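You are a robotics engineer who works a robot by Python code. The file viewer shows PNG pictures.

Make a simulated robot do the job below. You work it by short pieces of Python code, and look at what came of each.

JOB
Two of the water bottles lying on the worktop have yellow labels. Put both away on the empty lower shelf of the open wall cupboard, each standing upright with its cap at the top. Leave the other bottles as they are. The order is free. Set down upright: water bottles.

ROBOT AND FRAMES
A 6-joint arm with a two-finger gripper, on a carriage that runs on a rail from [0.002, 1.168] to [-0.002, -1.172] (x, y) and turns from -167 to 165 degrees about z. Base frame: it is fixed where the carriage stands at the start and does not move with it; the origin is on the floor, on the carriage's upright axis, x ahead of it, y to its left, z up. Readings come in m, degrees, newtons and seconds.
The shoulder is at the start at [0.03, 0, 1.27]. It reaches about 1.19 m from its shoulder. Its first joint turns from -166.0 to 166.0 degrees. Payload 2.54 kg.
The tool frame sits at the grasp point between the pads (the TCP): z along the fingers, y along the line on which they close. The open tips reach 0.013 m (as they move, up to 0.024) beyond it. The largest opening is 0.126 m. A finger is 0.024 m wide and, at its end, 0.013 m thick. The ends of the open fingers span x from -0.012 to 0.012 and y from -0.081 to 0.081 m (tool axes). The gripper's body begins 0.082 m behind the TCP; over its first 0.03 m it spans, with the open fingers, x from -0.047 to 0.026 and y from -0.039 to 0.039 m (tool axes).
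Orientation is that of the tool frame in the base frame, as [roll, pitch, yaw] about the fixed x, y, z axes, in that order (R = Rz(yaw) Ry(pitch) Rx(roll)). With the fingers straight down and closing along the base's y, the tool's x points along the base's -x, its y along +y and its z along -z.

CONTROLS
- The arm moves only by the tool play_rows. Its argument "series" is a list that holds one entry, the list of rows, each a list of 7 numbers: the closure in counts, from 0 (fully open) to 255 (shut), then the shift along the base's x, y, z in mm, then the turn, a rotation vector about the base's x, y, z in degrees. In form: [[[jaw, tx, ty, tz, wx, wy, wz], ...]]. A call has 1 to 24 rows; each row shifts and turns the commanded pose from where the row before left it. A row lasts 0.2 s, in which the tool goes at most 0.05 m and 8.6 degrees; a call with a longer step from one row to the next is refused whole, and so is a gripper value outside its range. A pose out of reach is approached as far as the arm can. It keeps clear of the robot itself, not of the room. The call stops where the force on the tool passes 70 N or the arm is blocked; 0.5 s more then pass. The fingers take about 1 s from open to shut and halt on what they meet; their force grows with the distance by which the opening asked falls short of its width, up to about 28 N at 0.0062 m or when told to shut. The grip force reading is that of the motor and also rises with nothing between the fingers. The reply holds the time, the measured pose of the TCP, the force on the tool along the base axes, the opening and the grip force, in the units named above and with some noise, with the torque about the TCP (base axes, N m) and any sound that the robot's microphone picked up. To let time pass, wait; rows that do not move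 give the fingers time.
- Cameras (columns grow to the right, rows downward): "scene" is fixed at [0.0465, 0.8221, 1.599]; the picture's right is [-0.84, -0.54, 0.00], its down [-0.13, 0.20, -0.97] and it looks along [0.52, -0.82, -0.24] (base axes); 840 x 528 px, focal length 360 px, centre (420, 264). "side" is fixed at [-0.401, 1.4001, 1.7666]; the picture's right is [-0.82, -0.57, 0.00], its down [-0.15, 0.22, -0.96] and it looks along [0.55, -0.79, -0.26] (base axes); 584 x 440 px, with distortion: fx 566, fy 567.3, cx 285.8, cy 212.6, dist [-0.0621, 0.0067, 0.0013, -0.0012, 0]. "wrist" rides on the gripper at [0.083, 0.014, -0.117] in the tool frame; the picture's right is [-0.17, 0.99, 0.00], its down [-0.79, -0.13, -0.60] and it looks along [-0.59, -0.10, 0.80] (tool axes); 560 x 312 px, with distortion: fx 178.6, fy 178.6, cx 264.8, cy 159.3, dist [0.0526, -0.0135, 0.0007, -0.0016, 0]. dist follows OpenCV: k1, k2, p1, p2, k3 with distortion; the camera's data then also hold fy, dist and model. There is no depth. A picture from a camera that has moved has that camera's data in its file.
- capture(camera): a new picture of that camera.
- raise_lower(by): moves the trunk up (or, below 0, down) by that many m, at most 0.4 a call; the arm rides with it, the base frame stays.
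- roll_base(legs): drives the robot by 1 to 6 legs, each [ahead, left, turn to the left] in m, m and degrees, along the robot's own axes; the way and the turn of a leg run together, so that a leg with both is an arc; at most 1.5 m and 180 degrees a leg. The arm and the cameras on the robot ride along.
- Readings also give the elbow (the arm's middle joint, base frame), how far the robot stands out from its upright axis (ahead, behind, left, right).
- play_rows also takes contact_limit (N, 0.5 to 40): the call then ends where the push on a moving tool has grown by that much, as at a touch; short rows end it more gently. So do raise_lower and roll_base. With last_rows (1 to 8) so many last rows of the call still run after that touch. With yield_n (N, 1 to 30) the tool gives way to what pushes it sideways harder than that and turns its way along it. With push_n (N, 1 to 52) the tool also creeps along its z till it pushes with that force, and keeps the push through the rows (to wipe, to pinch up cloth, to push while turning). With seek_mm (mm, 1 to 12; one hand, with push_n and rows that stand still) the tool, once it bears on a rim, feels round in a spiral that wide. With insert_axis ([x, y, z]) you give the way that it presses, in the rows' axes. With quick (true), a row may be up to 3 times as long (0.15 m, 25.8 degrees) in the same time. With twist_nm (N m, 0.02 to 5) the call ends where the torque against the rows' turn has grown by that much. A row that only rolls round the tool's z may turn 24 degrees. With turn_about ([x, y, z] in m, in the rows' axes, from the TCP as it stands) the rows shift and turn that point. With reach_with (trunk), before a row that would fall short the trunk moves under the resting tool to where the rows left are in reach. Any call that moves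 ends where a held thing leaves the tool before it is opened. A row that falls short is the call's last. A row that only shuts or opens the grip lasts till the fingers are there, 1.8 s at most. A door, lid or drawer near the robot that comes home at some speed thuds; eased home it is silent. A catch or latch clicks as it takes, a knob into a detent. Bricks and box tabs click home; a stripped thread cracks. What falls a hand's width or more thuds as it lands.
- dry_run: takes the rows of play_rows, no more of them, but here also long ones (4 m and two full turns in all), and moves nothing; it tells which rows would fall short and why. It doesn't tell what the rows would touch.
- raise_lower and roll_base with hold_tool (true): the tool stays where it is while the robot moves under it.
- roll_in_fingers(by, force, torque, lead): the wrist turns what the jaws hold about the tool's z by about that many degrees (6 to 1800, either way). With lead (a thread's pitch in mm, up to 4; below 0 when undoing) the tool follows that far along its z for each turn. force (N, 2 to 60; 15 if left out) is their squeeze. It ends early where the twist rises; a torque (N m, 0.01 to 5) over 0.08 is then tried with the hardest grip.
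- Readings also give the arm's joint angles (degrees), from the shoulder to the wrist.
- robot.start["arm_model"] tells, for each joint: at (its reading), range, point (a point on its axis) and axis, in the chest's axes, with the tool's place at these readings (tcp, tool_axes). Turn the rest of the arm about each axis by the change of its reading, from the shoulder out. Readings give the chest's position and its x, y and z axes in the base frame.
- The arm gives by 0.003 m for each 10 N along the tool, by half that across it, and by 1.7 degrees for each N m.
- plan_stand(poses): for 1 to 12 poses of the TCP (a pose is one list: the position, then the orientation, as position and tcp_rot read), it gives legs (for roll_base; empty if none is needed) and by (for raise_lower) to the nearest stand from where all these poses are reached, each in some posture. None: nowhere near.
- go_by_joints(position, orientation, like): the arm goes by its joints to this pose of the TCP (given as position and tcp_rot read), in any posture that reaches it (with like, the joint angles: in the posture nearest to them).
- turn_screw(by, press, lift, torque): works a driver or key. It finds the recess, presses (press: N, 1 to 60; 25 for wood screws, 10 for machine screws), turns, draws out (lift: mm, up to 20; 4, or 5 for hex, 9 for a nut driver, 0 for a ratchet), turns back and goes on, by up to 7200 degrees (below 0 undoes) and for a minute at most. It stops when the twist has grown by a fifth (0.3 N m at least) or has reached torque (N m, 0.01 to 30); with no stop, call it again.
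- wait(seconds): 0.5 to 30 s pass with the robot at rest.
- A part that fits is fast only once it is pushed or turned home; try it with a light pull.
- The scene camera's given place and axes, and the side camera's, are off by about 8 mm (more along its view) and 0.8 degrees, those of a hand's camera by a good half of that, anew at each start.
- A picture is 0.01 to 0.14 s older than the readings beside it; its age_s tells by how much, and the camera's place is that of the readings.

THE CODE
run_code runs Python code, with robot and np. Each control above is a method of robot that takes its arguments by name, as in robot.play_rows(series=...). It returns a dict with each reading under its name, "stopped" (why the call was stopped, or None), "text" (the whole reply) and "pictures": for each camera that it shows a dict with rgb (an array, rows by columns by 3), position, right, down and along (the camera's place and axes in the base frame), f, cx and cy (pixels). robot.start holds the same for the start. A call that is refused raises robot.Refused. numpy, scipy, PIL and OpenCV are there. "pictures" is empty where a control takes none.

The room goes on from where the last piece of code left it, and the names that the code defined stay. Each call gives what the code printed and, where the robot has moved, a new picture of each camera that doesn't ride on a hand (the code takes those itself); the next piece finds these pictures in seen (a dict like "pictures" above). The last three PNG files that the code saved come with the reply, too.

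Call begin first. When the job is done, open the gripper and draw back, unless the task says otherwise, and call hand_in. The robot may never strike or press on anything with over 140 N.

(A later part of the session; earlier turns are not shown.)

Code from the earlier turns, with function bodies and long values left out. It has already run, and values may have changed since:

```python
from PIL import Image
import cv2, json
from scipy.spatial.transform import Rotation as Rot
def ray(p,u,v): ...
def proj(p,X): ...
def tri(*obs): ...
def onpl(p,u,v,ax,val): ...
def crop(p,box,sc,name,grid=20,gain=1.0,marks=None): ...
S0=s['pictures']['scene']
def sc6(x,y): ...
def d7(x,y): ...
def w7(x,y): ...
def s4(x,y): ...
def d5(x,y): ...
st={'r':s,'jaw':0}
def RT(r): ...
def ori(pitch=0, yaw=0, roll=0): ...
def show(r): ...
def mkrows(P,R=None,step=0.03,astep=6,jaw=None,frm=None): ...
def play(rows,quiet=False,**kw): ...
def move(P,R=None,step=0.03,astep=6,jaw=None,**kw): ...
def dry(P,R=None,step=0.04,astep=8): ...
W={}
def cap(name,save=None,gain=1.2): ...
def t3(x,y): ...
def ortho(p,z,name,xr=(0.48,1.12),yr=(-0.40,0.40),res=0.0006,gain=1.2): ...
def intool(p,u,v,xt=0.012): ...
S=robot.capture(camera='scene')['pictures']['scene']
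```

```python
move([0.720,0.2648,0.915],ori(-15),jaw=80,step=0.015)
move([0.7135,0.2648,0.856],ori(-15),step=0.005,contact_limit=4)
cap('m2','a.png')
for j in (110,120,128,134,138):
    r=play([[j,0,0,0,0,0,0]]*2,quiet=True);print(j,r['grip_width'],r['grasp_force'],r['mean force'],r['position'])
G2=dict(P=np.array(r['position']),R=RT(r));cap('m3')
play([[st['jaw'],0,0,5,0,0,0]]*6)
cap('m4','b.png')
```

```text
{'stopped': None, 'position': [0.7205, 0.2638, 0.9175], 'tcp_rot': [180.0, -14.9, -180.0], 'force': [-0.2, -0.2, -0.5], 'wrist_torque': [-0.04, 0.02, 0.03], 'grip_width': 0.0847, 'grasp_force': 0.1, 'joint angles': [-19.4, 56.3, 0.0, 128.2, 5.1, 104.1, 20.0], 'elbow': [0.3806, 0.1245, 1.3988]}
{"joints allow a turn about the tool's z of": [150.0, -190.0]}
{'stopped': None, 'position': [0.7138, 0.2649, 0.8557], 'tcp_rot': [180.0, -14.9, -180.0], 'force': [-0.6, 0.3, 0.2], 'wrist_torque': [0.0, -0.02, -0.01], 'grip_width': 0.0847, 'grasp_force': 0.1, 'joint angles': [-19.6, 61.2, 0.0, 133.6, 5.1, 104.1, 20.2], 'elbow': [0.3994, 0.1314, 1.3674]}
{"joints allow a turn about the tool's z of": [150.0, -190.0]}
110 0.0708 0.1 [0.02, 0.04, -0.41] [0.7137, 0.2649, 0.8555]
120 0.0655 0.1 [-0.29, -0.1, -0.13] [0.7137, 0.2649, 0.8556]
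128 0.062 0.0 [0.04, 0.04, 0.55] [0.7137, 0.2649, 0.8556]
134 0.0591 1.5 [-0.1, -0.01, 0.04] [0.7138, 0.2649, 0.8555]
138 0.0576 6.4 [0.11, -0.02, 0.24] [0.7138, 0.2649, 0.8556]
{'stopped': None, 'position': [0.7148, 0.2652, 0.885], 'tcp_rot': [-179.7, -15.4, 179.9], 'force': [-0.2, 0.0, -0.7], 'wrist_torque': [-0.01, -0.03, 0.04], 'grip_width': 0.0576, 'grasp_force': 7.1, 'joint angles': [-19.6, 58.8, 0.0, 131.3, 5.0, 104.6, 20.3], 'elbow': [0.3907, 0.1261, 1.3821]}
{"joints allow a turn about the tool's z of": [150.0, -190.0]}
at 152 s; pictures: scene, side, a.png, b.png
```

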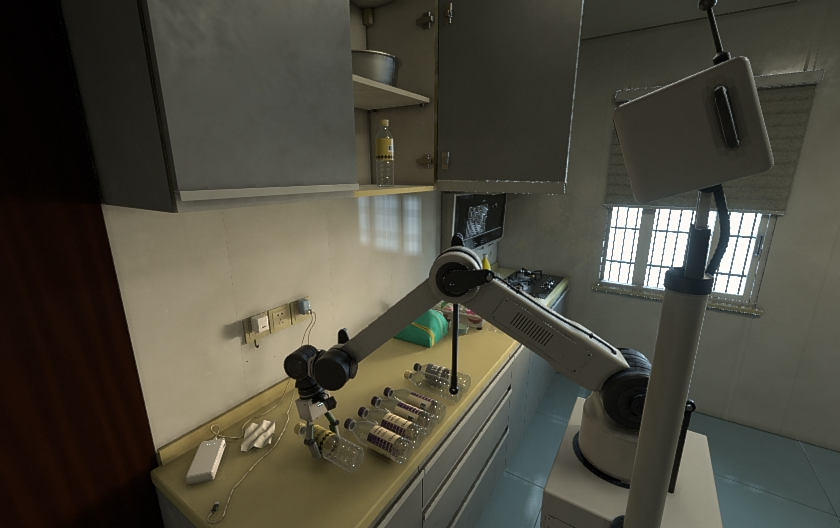

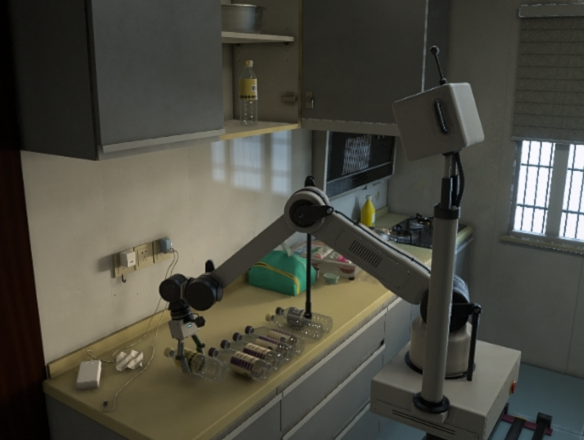

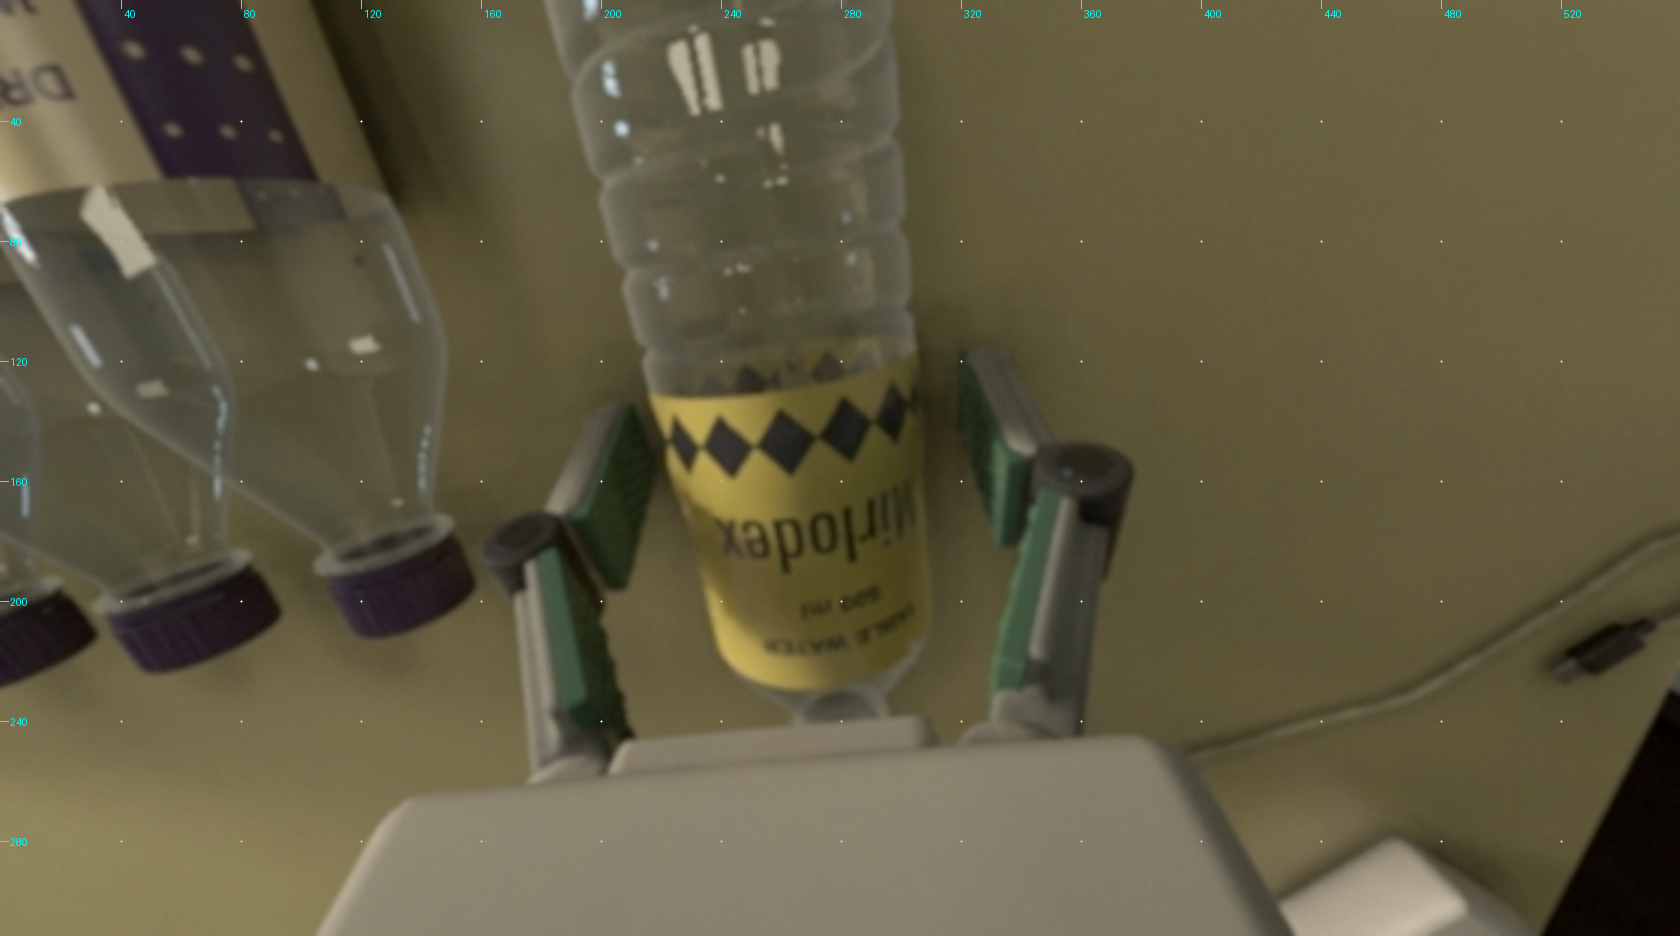

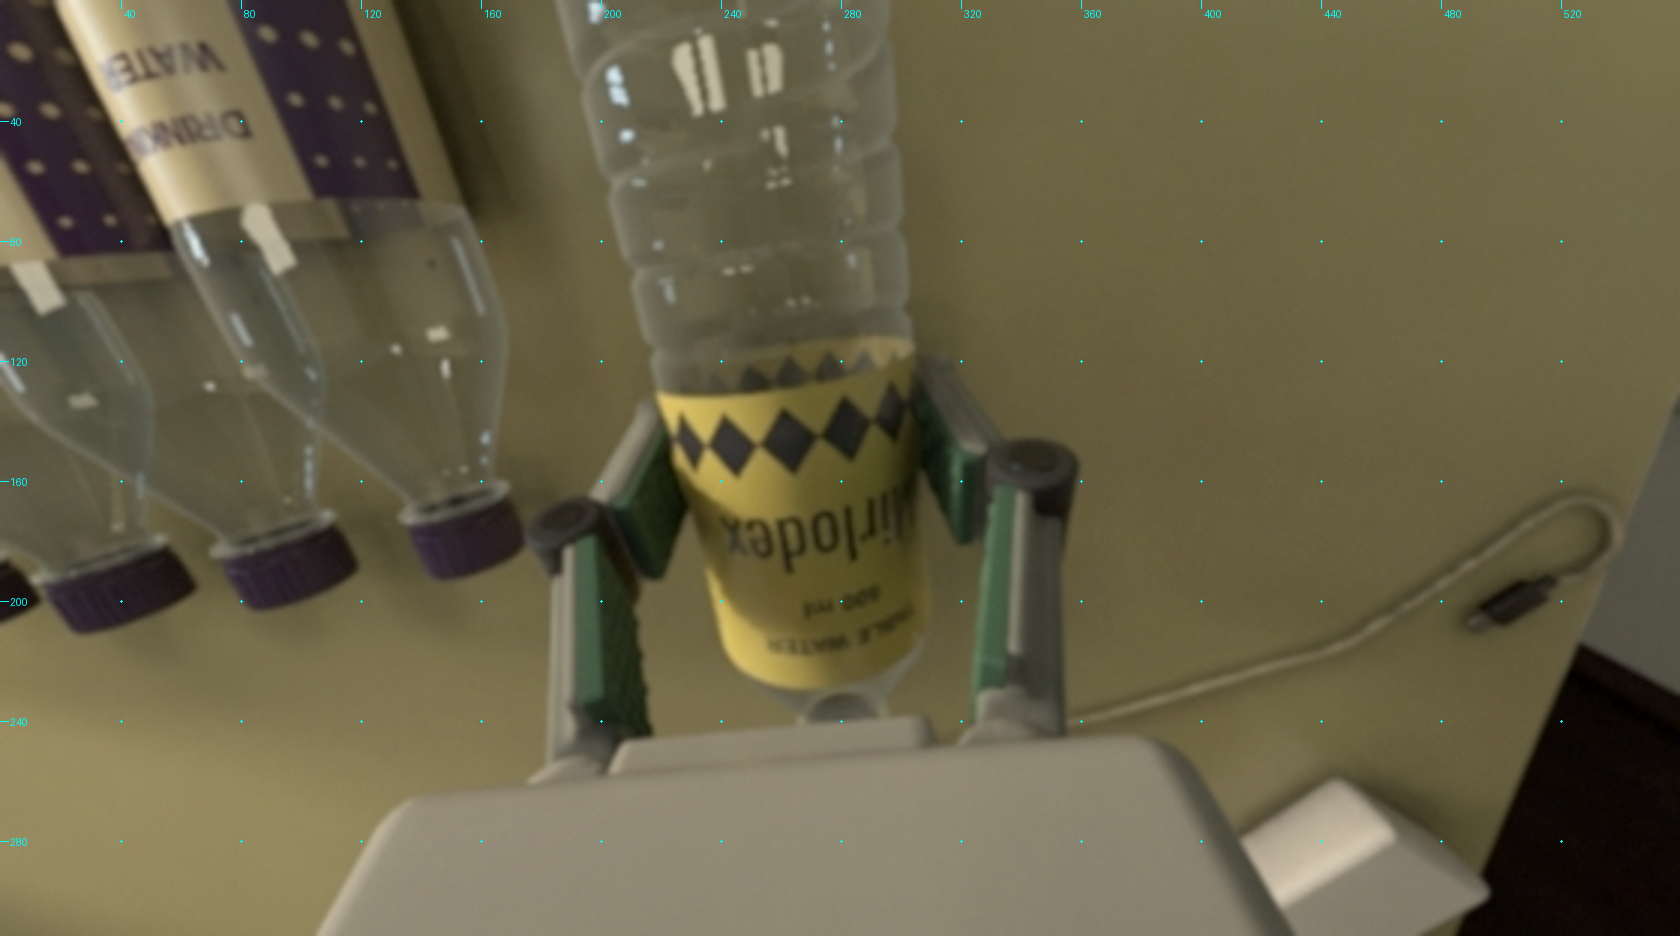

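```python
move([0.71,0.26,1.0],step=0.02,jaw=139)
move([0.62,0.07,1.25],ori(10),step=0.03,astep=4)
move([0.60,-0.10,1.50],ori(35),step=0.03,astep=4)
RP2=Rot.from_euler('y',-90,degrees=True)*G2['R']
move([0.65,-0.115,1.695],RP2,step=0.02,astep=3)
cap('v1','a.png',1.4)
S=robot.capture(camera='scene')['pictures']['scene']
crop(S,(345,70,500,230),7,'b.png',grid=10,gain=1.6)
```

```text
{'stopped': None, 'position': [0.7083, 0.2599, 1.0006], 'tcp_rot': [-179.7, -15.4, 179.9], 'force': [0.0, -0.4, -0.3], 'wrist_torque': [-0.03, -0.03, -0.02], 'grip_width': 0.0576, 'grasp_force': 6.8, 'joint angles': [-19.4, 48.8, 0.0, 122.0, 4.9, 104.6, 20.0], 'elbow': [0.3487, 0.1126, 1.4485]}
{"joints allow a turn about the tool's z of": [150.0, -190.0]}
{'stopped': None, 'position': [0.6205, 0.0697, 1.2475], 'tcp_rot': [179.9, 9.9, -179.9], 'force': [-0.2, 0.5, 0.0], 'wrist_torque': [-0.02, -0.02, 0.0], 'grip_width': 0.0576, 'grasp_force': 7.0, 'joint angles': [-7.1, 7.5, 0.0, 106.2, -1.0, 80.2, 7.2], 'elbow': [0.0889, 0.0087, 1.5965]}
{"joints allow a turn about the tool's z of": [160.0, -180.0]}
{'stopped': None, 'position': [0.5985, -0.0994, 1.5036], 'tcp_rot': [-179.9, 35.0, -179.9], 'force': [-0.3, -0.3, -0.6], 'wrist_torque': [0.0, -0.02, 0.01], 'grip_width': 0.0576, 'grasp_force': 6.6, 'joint angles': [12.9, -7.0, 0.0, 75.9, 8.8, 56.1, -15.7], 'elbow': [-0.0238, 0.0132, 1.5939]}
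{"joints allow a turn about the tool's z of": [180.0, -150.0]}
{'stopped': None, 'position': [0.6513, -0.1167, 1.6948], 'tcp_rot': [179.9, 74.8, 179.7], 'force': [1.3, 0.3, 0.3], 'wrist_torque': [0.0, -0.03, 0.02], 'grip_width': 0.0576, 'grasp_force': 6.3, 'joint angles': [16.3, -8.8, 0.0, 66.7, 45.5, 22.0, -47.6], 'elbow': [-0.0353, 0.0176, 1.5932]}
{"joints allow a turn about the tool's z of": [220.0, -120.0]}
at 164 s; pictures: scene, side, a.png, b.png
```

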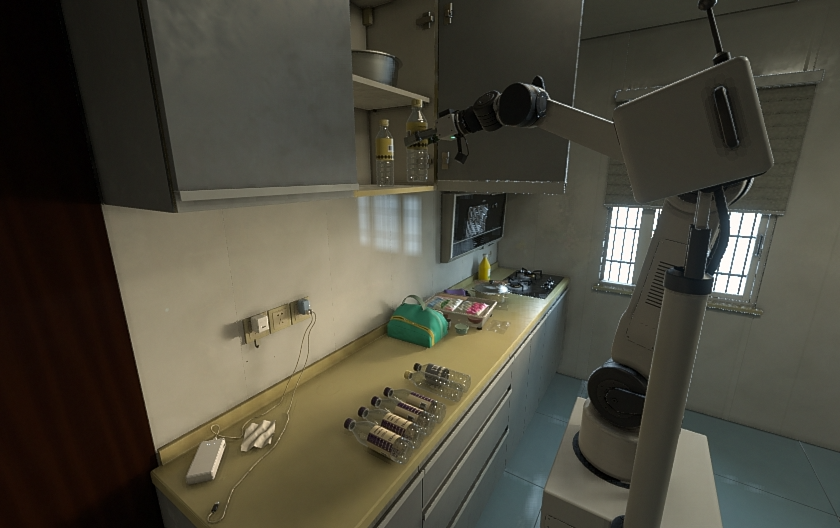

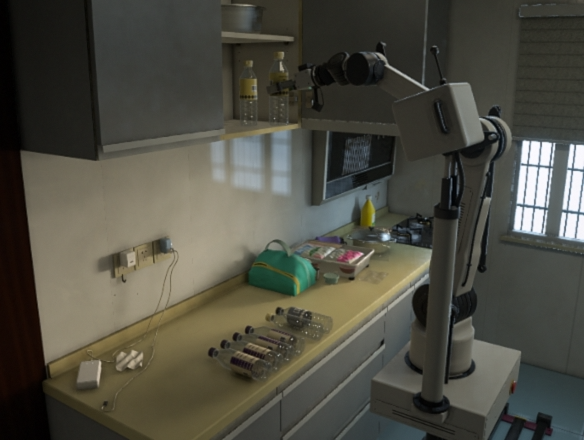

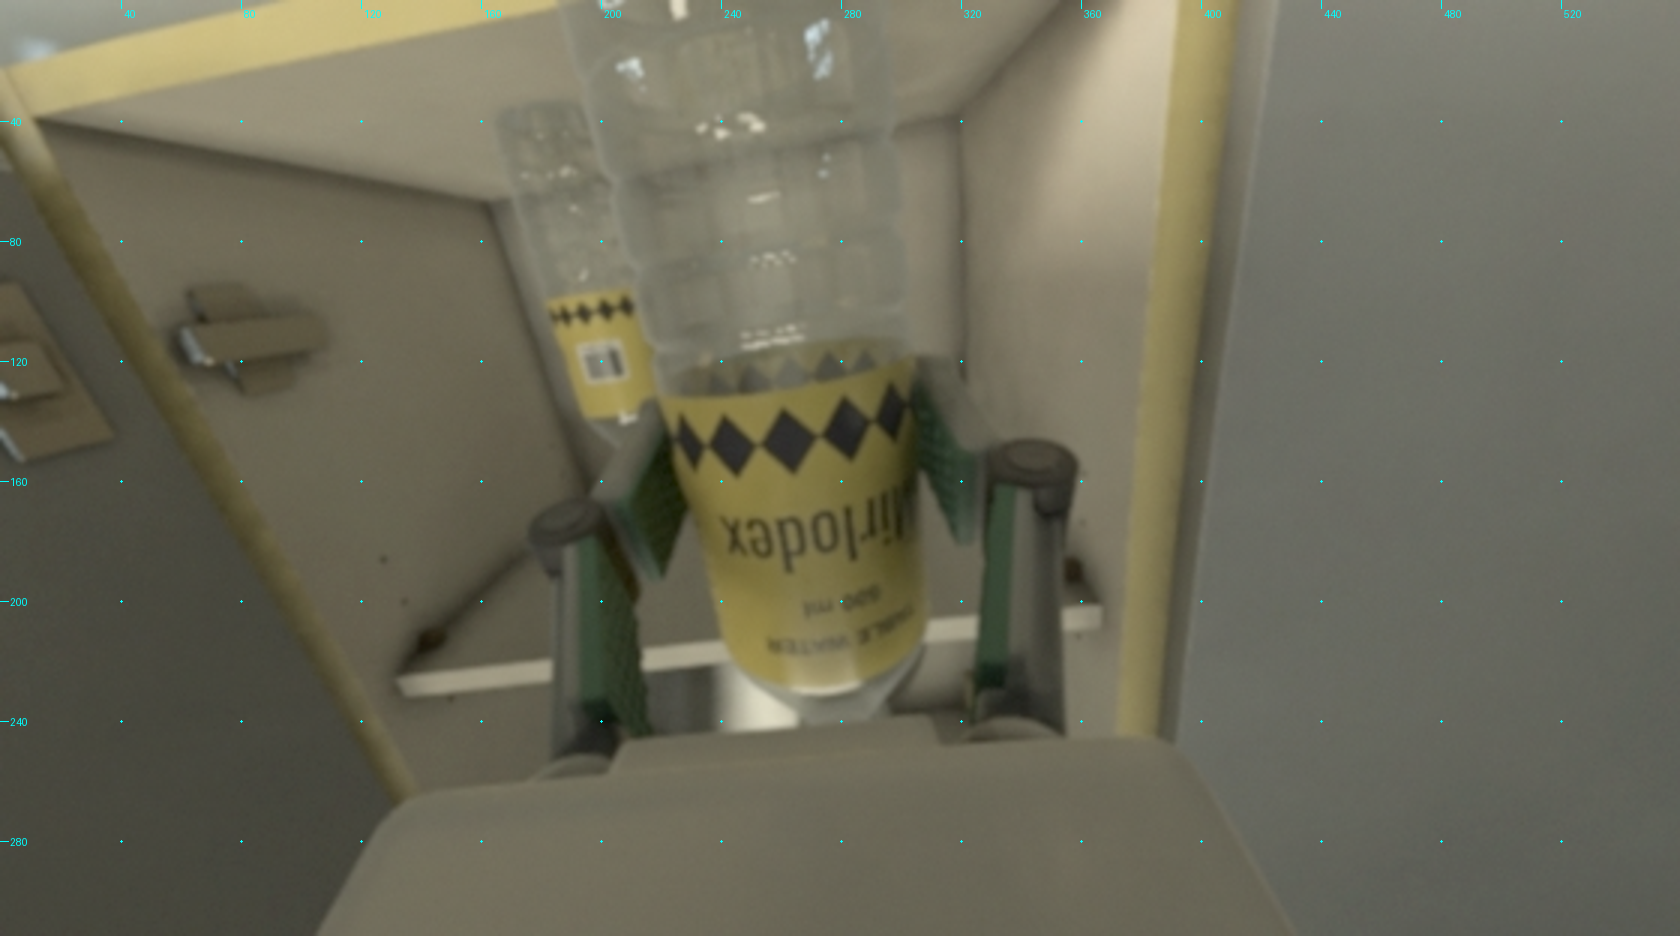

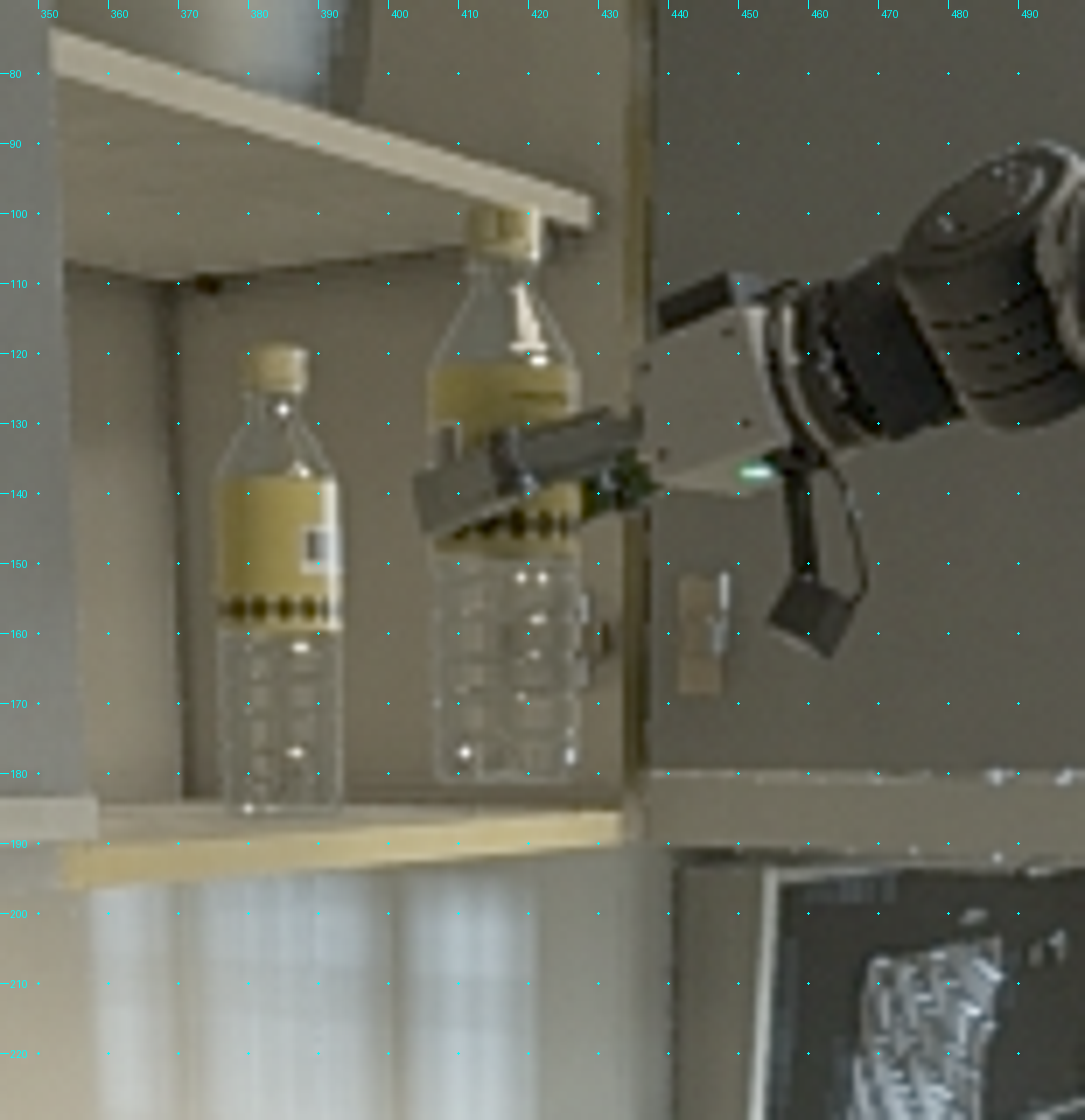

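```python
r=move([0.875,-0.115,1.695],RP2,step=0.01,contact_limit=5)
assert not r['stopped']
r=play([[139,0,0,-3,0,0,0]]*5,contact_limit=2.5)
if not r['stopped']: r=play([[139,0,0,-1,0,0,0]]*20,contact_limit=2.5)
r=play([[139,0,0,0,0,0,0]]*5)
cap('v2','a.png',1.4)
S=robot.capture(camera='scene')['pictures']['scene']
crop(S,(345,90,450,200),9,'b.png',grid=10,gain=1.6)
```

```text
{'stopped': None, 'position': [0.8758, -0.1124, 1.6942], 'tcp_rot': [179.6, 74.8, 179.4], 'force': [0.5, -0.1, 0.6], 'wrist_torque': [-0.02, -0.02, 0.0], 'grip_width': 0.0576, 'grasp_force': 6.9, 'joint angles': [10.3, 20.8, 0.0, 63.2, 32.7, 18.1, -34.0], 'elbow': [0.1844, -0.0269, 1.5706]}
{"joints allow a turn about the tool's z of": [200.0, -140.0]}
{'stopped': None, 'position': [0.8747, -0.1131, 1.6789], 'tcp_rot': [-179.3, 74.6, -179.7], 'force': [-0.4, -0.4, 0.0], 'wrist_torque': [-0.01, -0.06, 0.02], 'grip_width': 0.0576, 'grasp_force': 6.3, 'joint angles': [10.3, 19.8, 0.0, 65.8, 32.0, 18.4, -33.5], 'elbow': [0.1807, -0.0256, 1.5759]}
{"joints allow a turn about the tool's z of": [200.0, -140.0]}
{'stopped': "stopped in row 12: the force on the tool changed by as much as was asked; the commanded pose now lies on the row's line, as far along as the tool got", 'position': [0.8757, -0.1139, 1.6703], 'tcp_rot': [-179.2, 74.5, -179.7], 'force': [-0.1, -0.6, 0.4], 'wrist_torque': [-0.01, 0.0, 0.01], 'grip_width': 0.0576, 'grasp_force': 7.2, 'joint angles': [10.3, 19.4, 0.0, 67.2, 32.0, 18.5, -33.5], 'elbow': [0.1765, -0.0278, 1.5748]}
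{"joints allow a turn about the tool's z of": [200.0, -140.0], 'stopped in row 12': "the force on the tool changed by as much as was asked; the commanded pose now lies on the row's line, as far along as the tool got"}
{'stopped': None, 'position': [0.8757, -0.1139, 1.6703], 'tcp_rot': [-179.3, 74.5, -179.7], 'force': [0.6, 0.3, -0.3], 'wrist_torque': [0.01, 0.02, -0.01], 'grip_width': 0.0576, 'grasp_force': 6.7, 'joint angles': [10.3, 19.4, 0.0, 67.2, 32.0, 18.4, -33.6], 'elbow': [0.1765, -0.0278, 1.5748]}
{'mean force': [-0.19, -0.24, -0.08], "joints allow a turn about the tool's z of": [200.0, -140.0]}
at 178 s; pictures: scene, side, a.png, b.png
```

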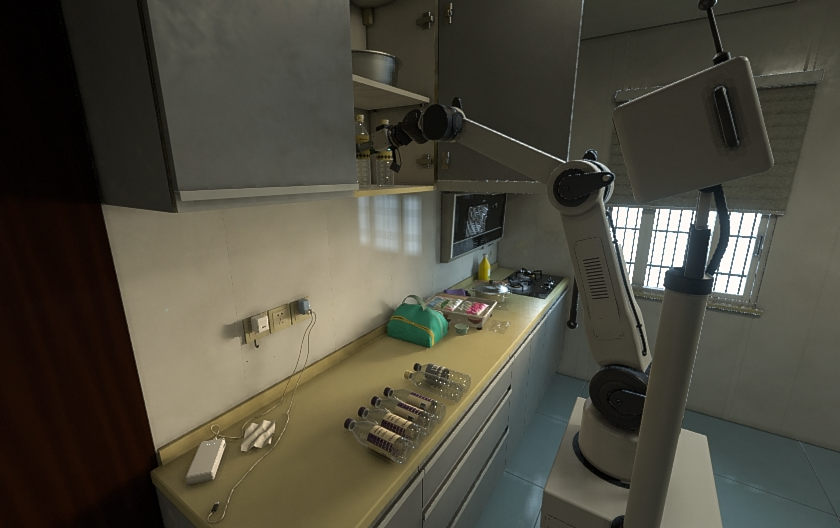

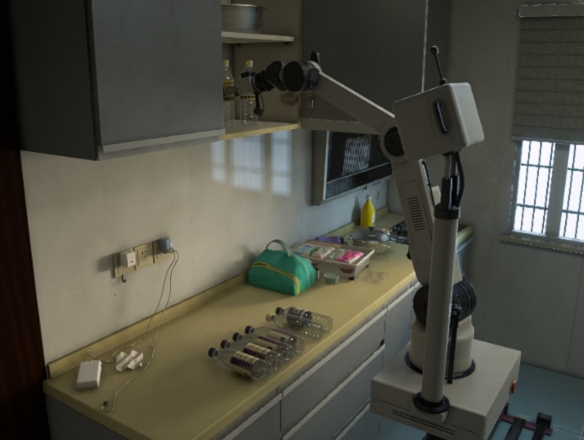

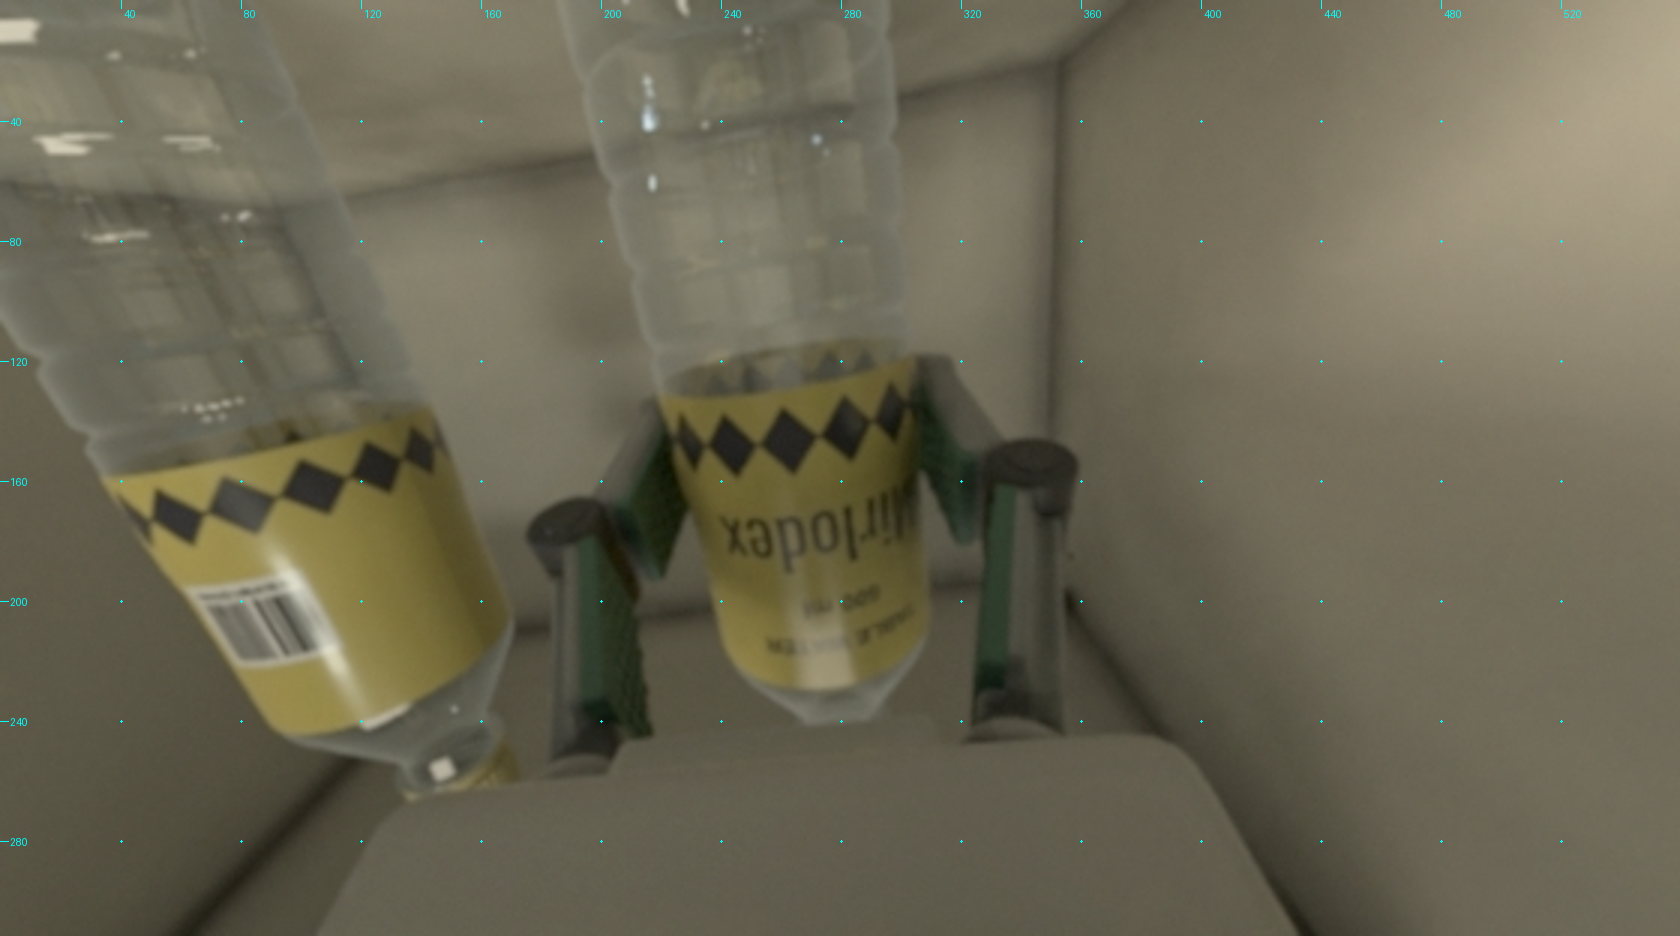

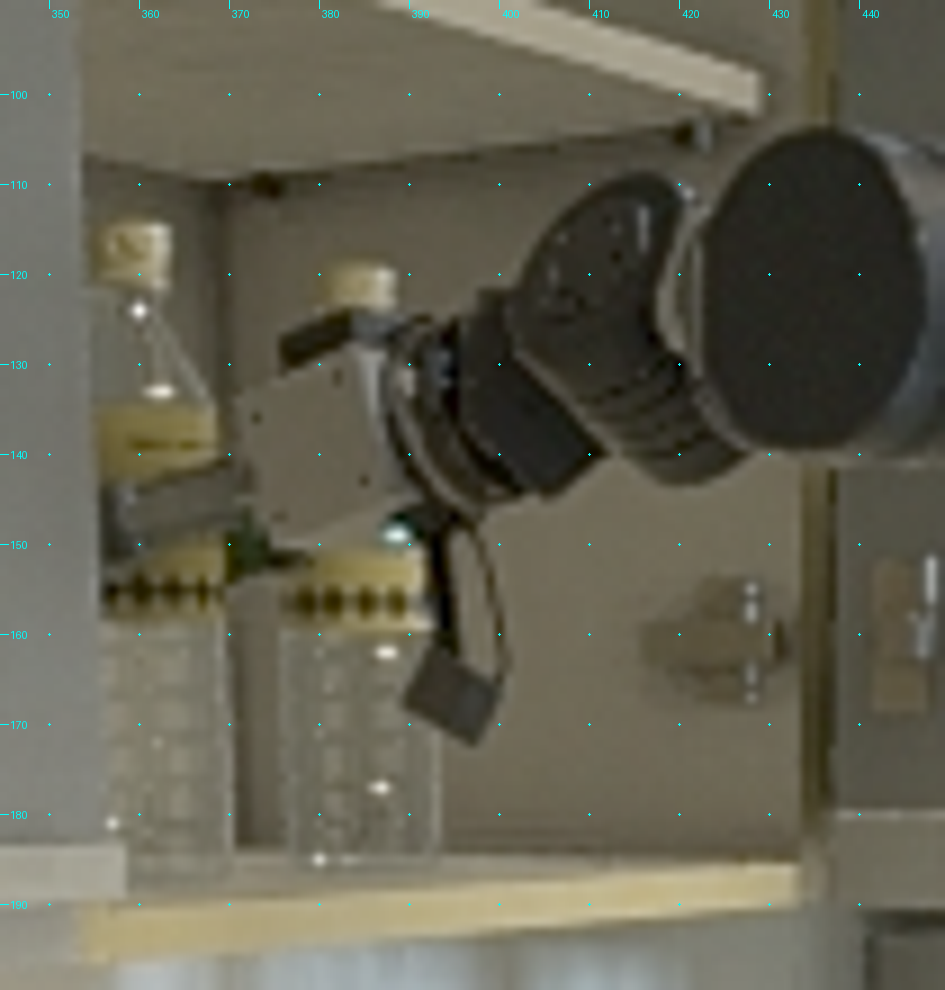

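```python
ok=False
for i in range(6):
    r=play([[139,0,0,-0.8,0,0,0]]+[[139,0,0,0,0,0,0]]*5,quiet=True);print(r['position'],r['mean force'],r['wrist_torque'])
    if r['mean force'][2]>0.7: ok=True;break
if ok:
    for j in (131,124,116,105,85,60):
        r=play([[j,0,0,0,0,0,0]]*3,quiet=True);print(j,r['grip_width'],r['grasp_force'],r['mean force'],r['position'])
cap('v3','a.png',1.4)
```

```text
[0.8753, -0.114, 1.6701] [0.23, -0.03, 3.29] [0.05, -0.03, 0.02]
131 0.0601 0.4 [0.02, -0.05, 0.91] [0.875, -0.1143, 1.6688]
124 0.0629 0.0 [0.23, -0.1, -0.05] [0.8751, -0.1143, 1.6688]
116 0.0669 0.2 [0.26, 0.08, 0.05] [0.875, -0.1143, 1.6688]
105 0.0727 0.0 [-0.16, -0.14, 0.12] [0.8751, -0.1143, 1.6688]
85 0.0828 0.1 [0.06, 0.08, -0.08] [0.8751, -0.1143, 1.6688]
60 0.095 0.1 [0.11, -0.08, -0.04] [0.8751, -0.1143, 1.6688]
at 186 s; pictures: scene, side, a.png
```

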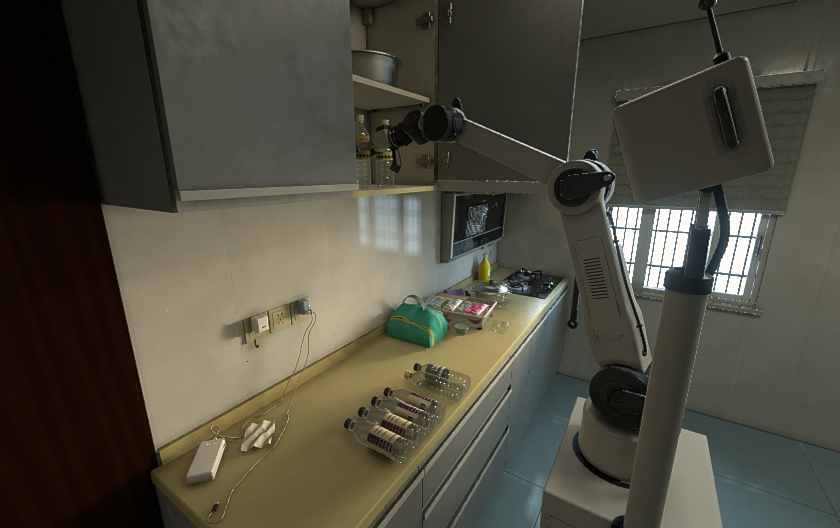

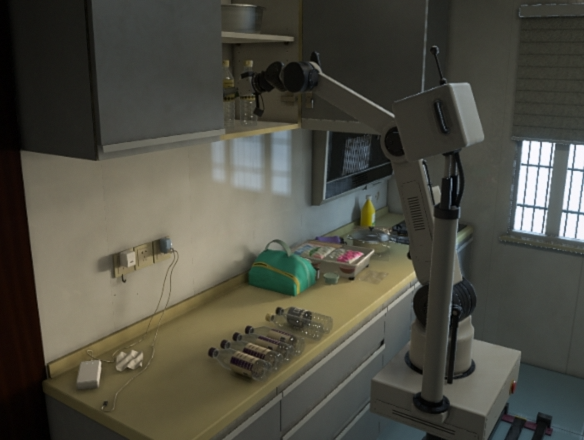

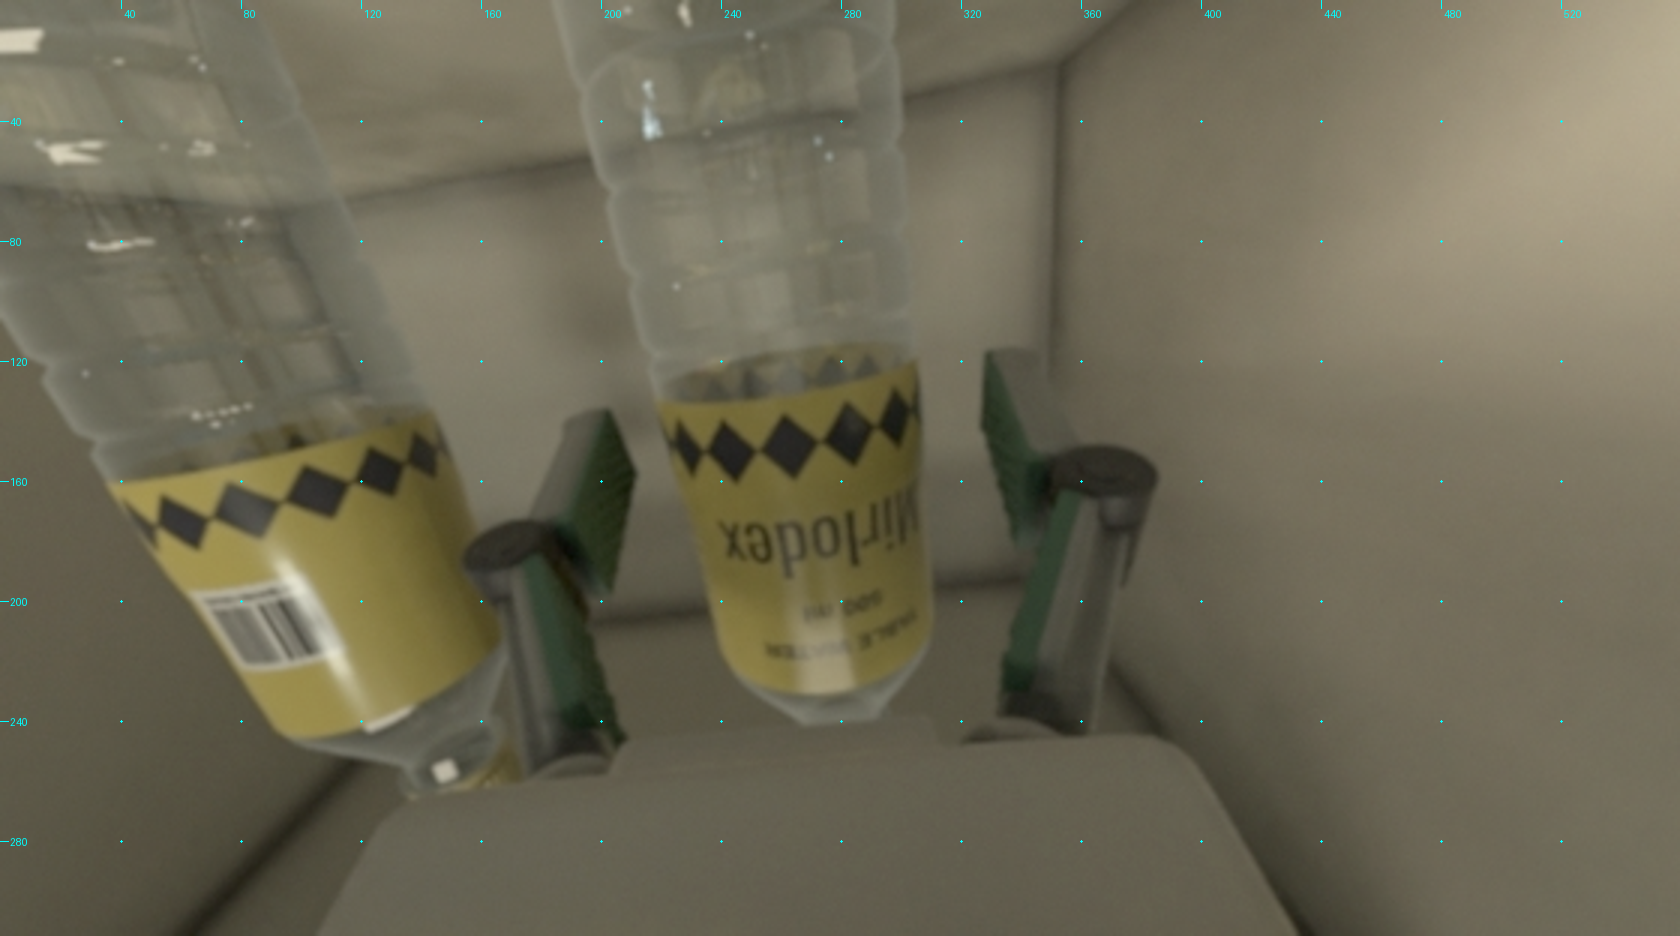

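```python
move([0.78,-0.1143,1.688],step=0.01)
move([0.66,-0.1143,1.70],step=0.02)
move([0.56,-0.12,1.71],ori(45),step=0.02,astep=4,jaw=0)
r=robot.wait(seconds=3);st['r']=r;show(r)
cap('end','a.png',1.4)
S=robot.capture(camera='scene')['pictures']['scene']
box=(170,270,530,528)
A=Image.fromarray(S0['rgb']).crop(box).resize((900,645),Image.LANCZOS);B=Image.fromarray(S['rgb']).crop(box).resize((900,645),Image.LANCZOS)
o=Image.new('RGB',(1800,645));o.paste(A,(0,0));o.paste(B,(900,0));o.save('b.png')
d=np.abs(cv2.GaussianBlur(S['rgb'].astype('f4'),(0,0),1)-cv2.GaussianBlur(S0['rgb'].astype('f4'),(0,0),1)).max(2)
Image.fromarray(np.clip(d*5,0,255).astype('u1')).resize((1680,1056)).save('c.png')
```

```text
{'stopped': None, 'position': [0.7807, -0.1132, 1.6885], 'tcp_rot': [-179.5, 74.6, -179.9], 'force': [-0.2, 0.4, -0.8], 'wrist_torque': [0.02, 0.02, 0.0], 'grip_width': 0.095, 'grasp_force': 0.0, 'joint angles': [12.1, 6.7, 0.0, 67.9, 36.5, 19.3, -38.3], 'elbow': [0.0825, -0.0106, 1.594]}
{"joints allow a turn about the tool's z of": [210.0, -130.0]}
{'stopped': None, 'position': [0.6608, -0.1147, 1.6995], 'tcp_rot': [-179.6, 74.6, -180.0], 'force': [0.1, 0.8, 0.0], 'wrist_torque': [0.0, -0.01, 0.03], 'grip_width': 0.095, 'grasp_force': 0.0, 'joint angles': [15.7, -7.6, 0.0, 66.1, 44.0, 21.7, -46.2], 'elbow': [-0.0252, 0.0155, 1.5938]}
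{"joints allow a turn about the tool's z of": [220.0, -120.0]}
{'stopped': None, 'position': [0.5586, -0.1203, 1.7115], 'tcp_rot': [179.6, 45.0, 179.5], 'force': [0.6, -0.2, -0.4], 'wrist_torque': [-0.02, -0.01, -0.01], 'grip_width': 0.1246, 'grasp_force': 0.1, 'joint angles': [18.3, -2.9, 0.0, 47.5, 17.5, 47.9, -24.7], 'elbow': [0.0083, 0.0075, 1.598]}
{"joints allow a turn about the tool's z of": [190.0, -140.0]}
{'stopped': None, 'position': [0.5585, -0.1203, 1.7116], 'tcp_rot': [179.6, 44.7, 179.5], 'force': [-0.2, -0.4, -0.6], 'wrist_torque': [0.0, 0.0, 0.04], 'grip_width': 0.1246, 'grasp_force': 0.0, 'joint angles': [18.3, -2.8, 0.0, 47.4, 17.5, 48.0, -24.7], 'elbow': [0.012, 0.0085, 1.6003]}
{'mean force': [-0.09, 0.19, 0.03]}
at 195 s; pictures: scene, side, a.png, b.png, c.png
```

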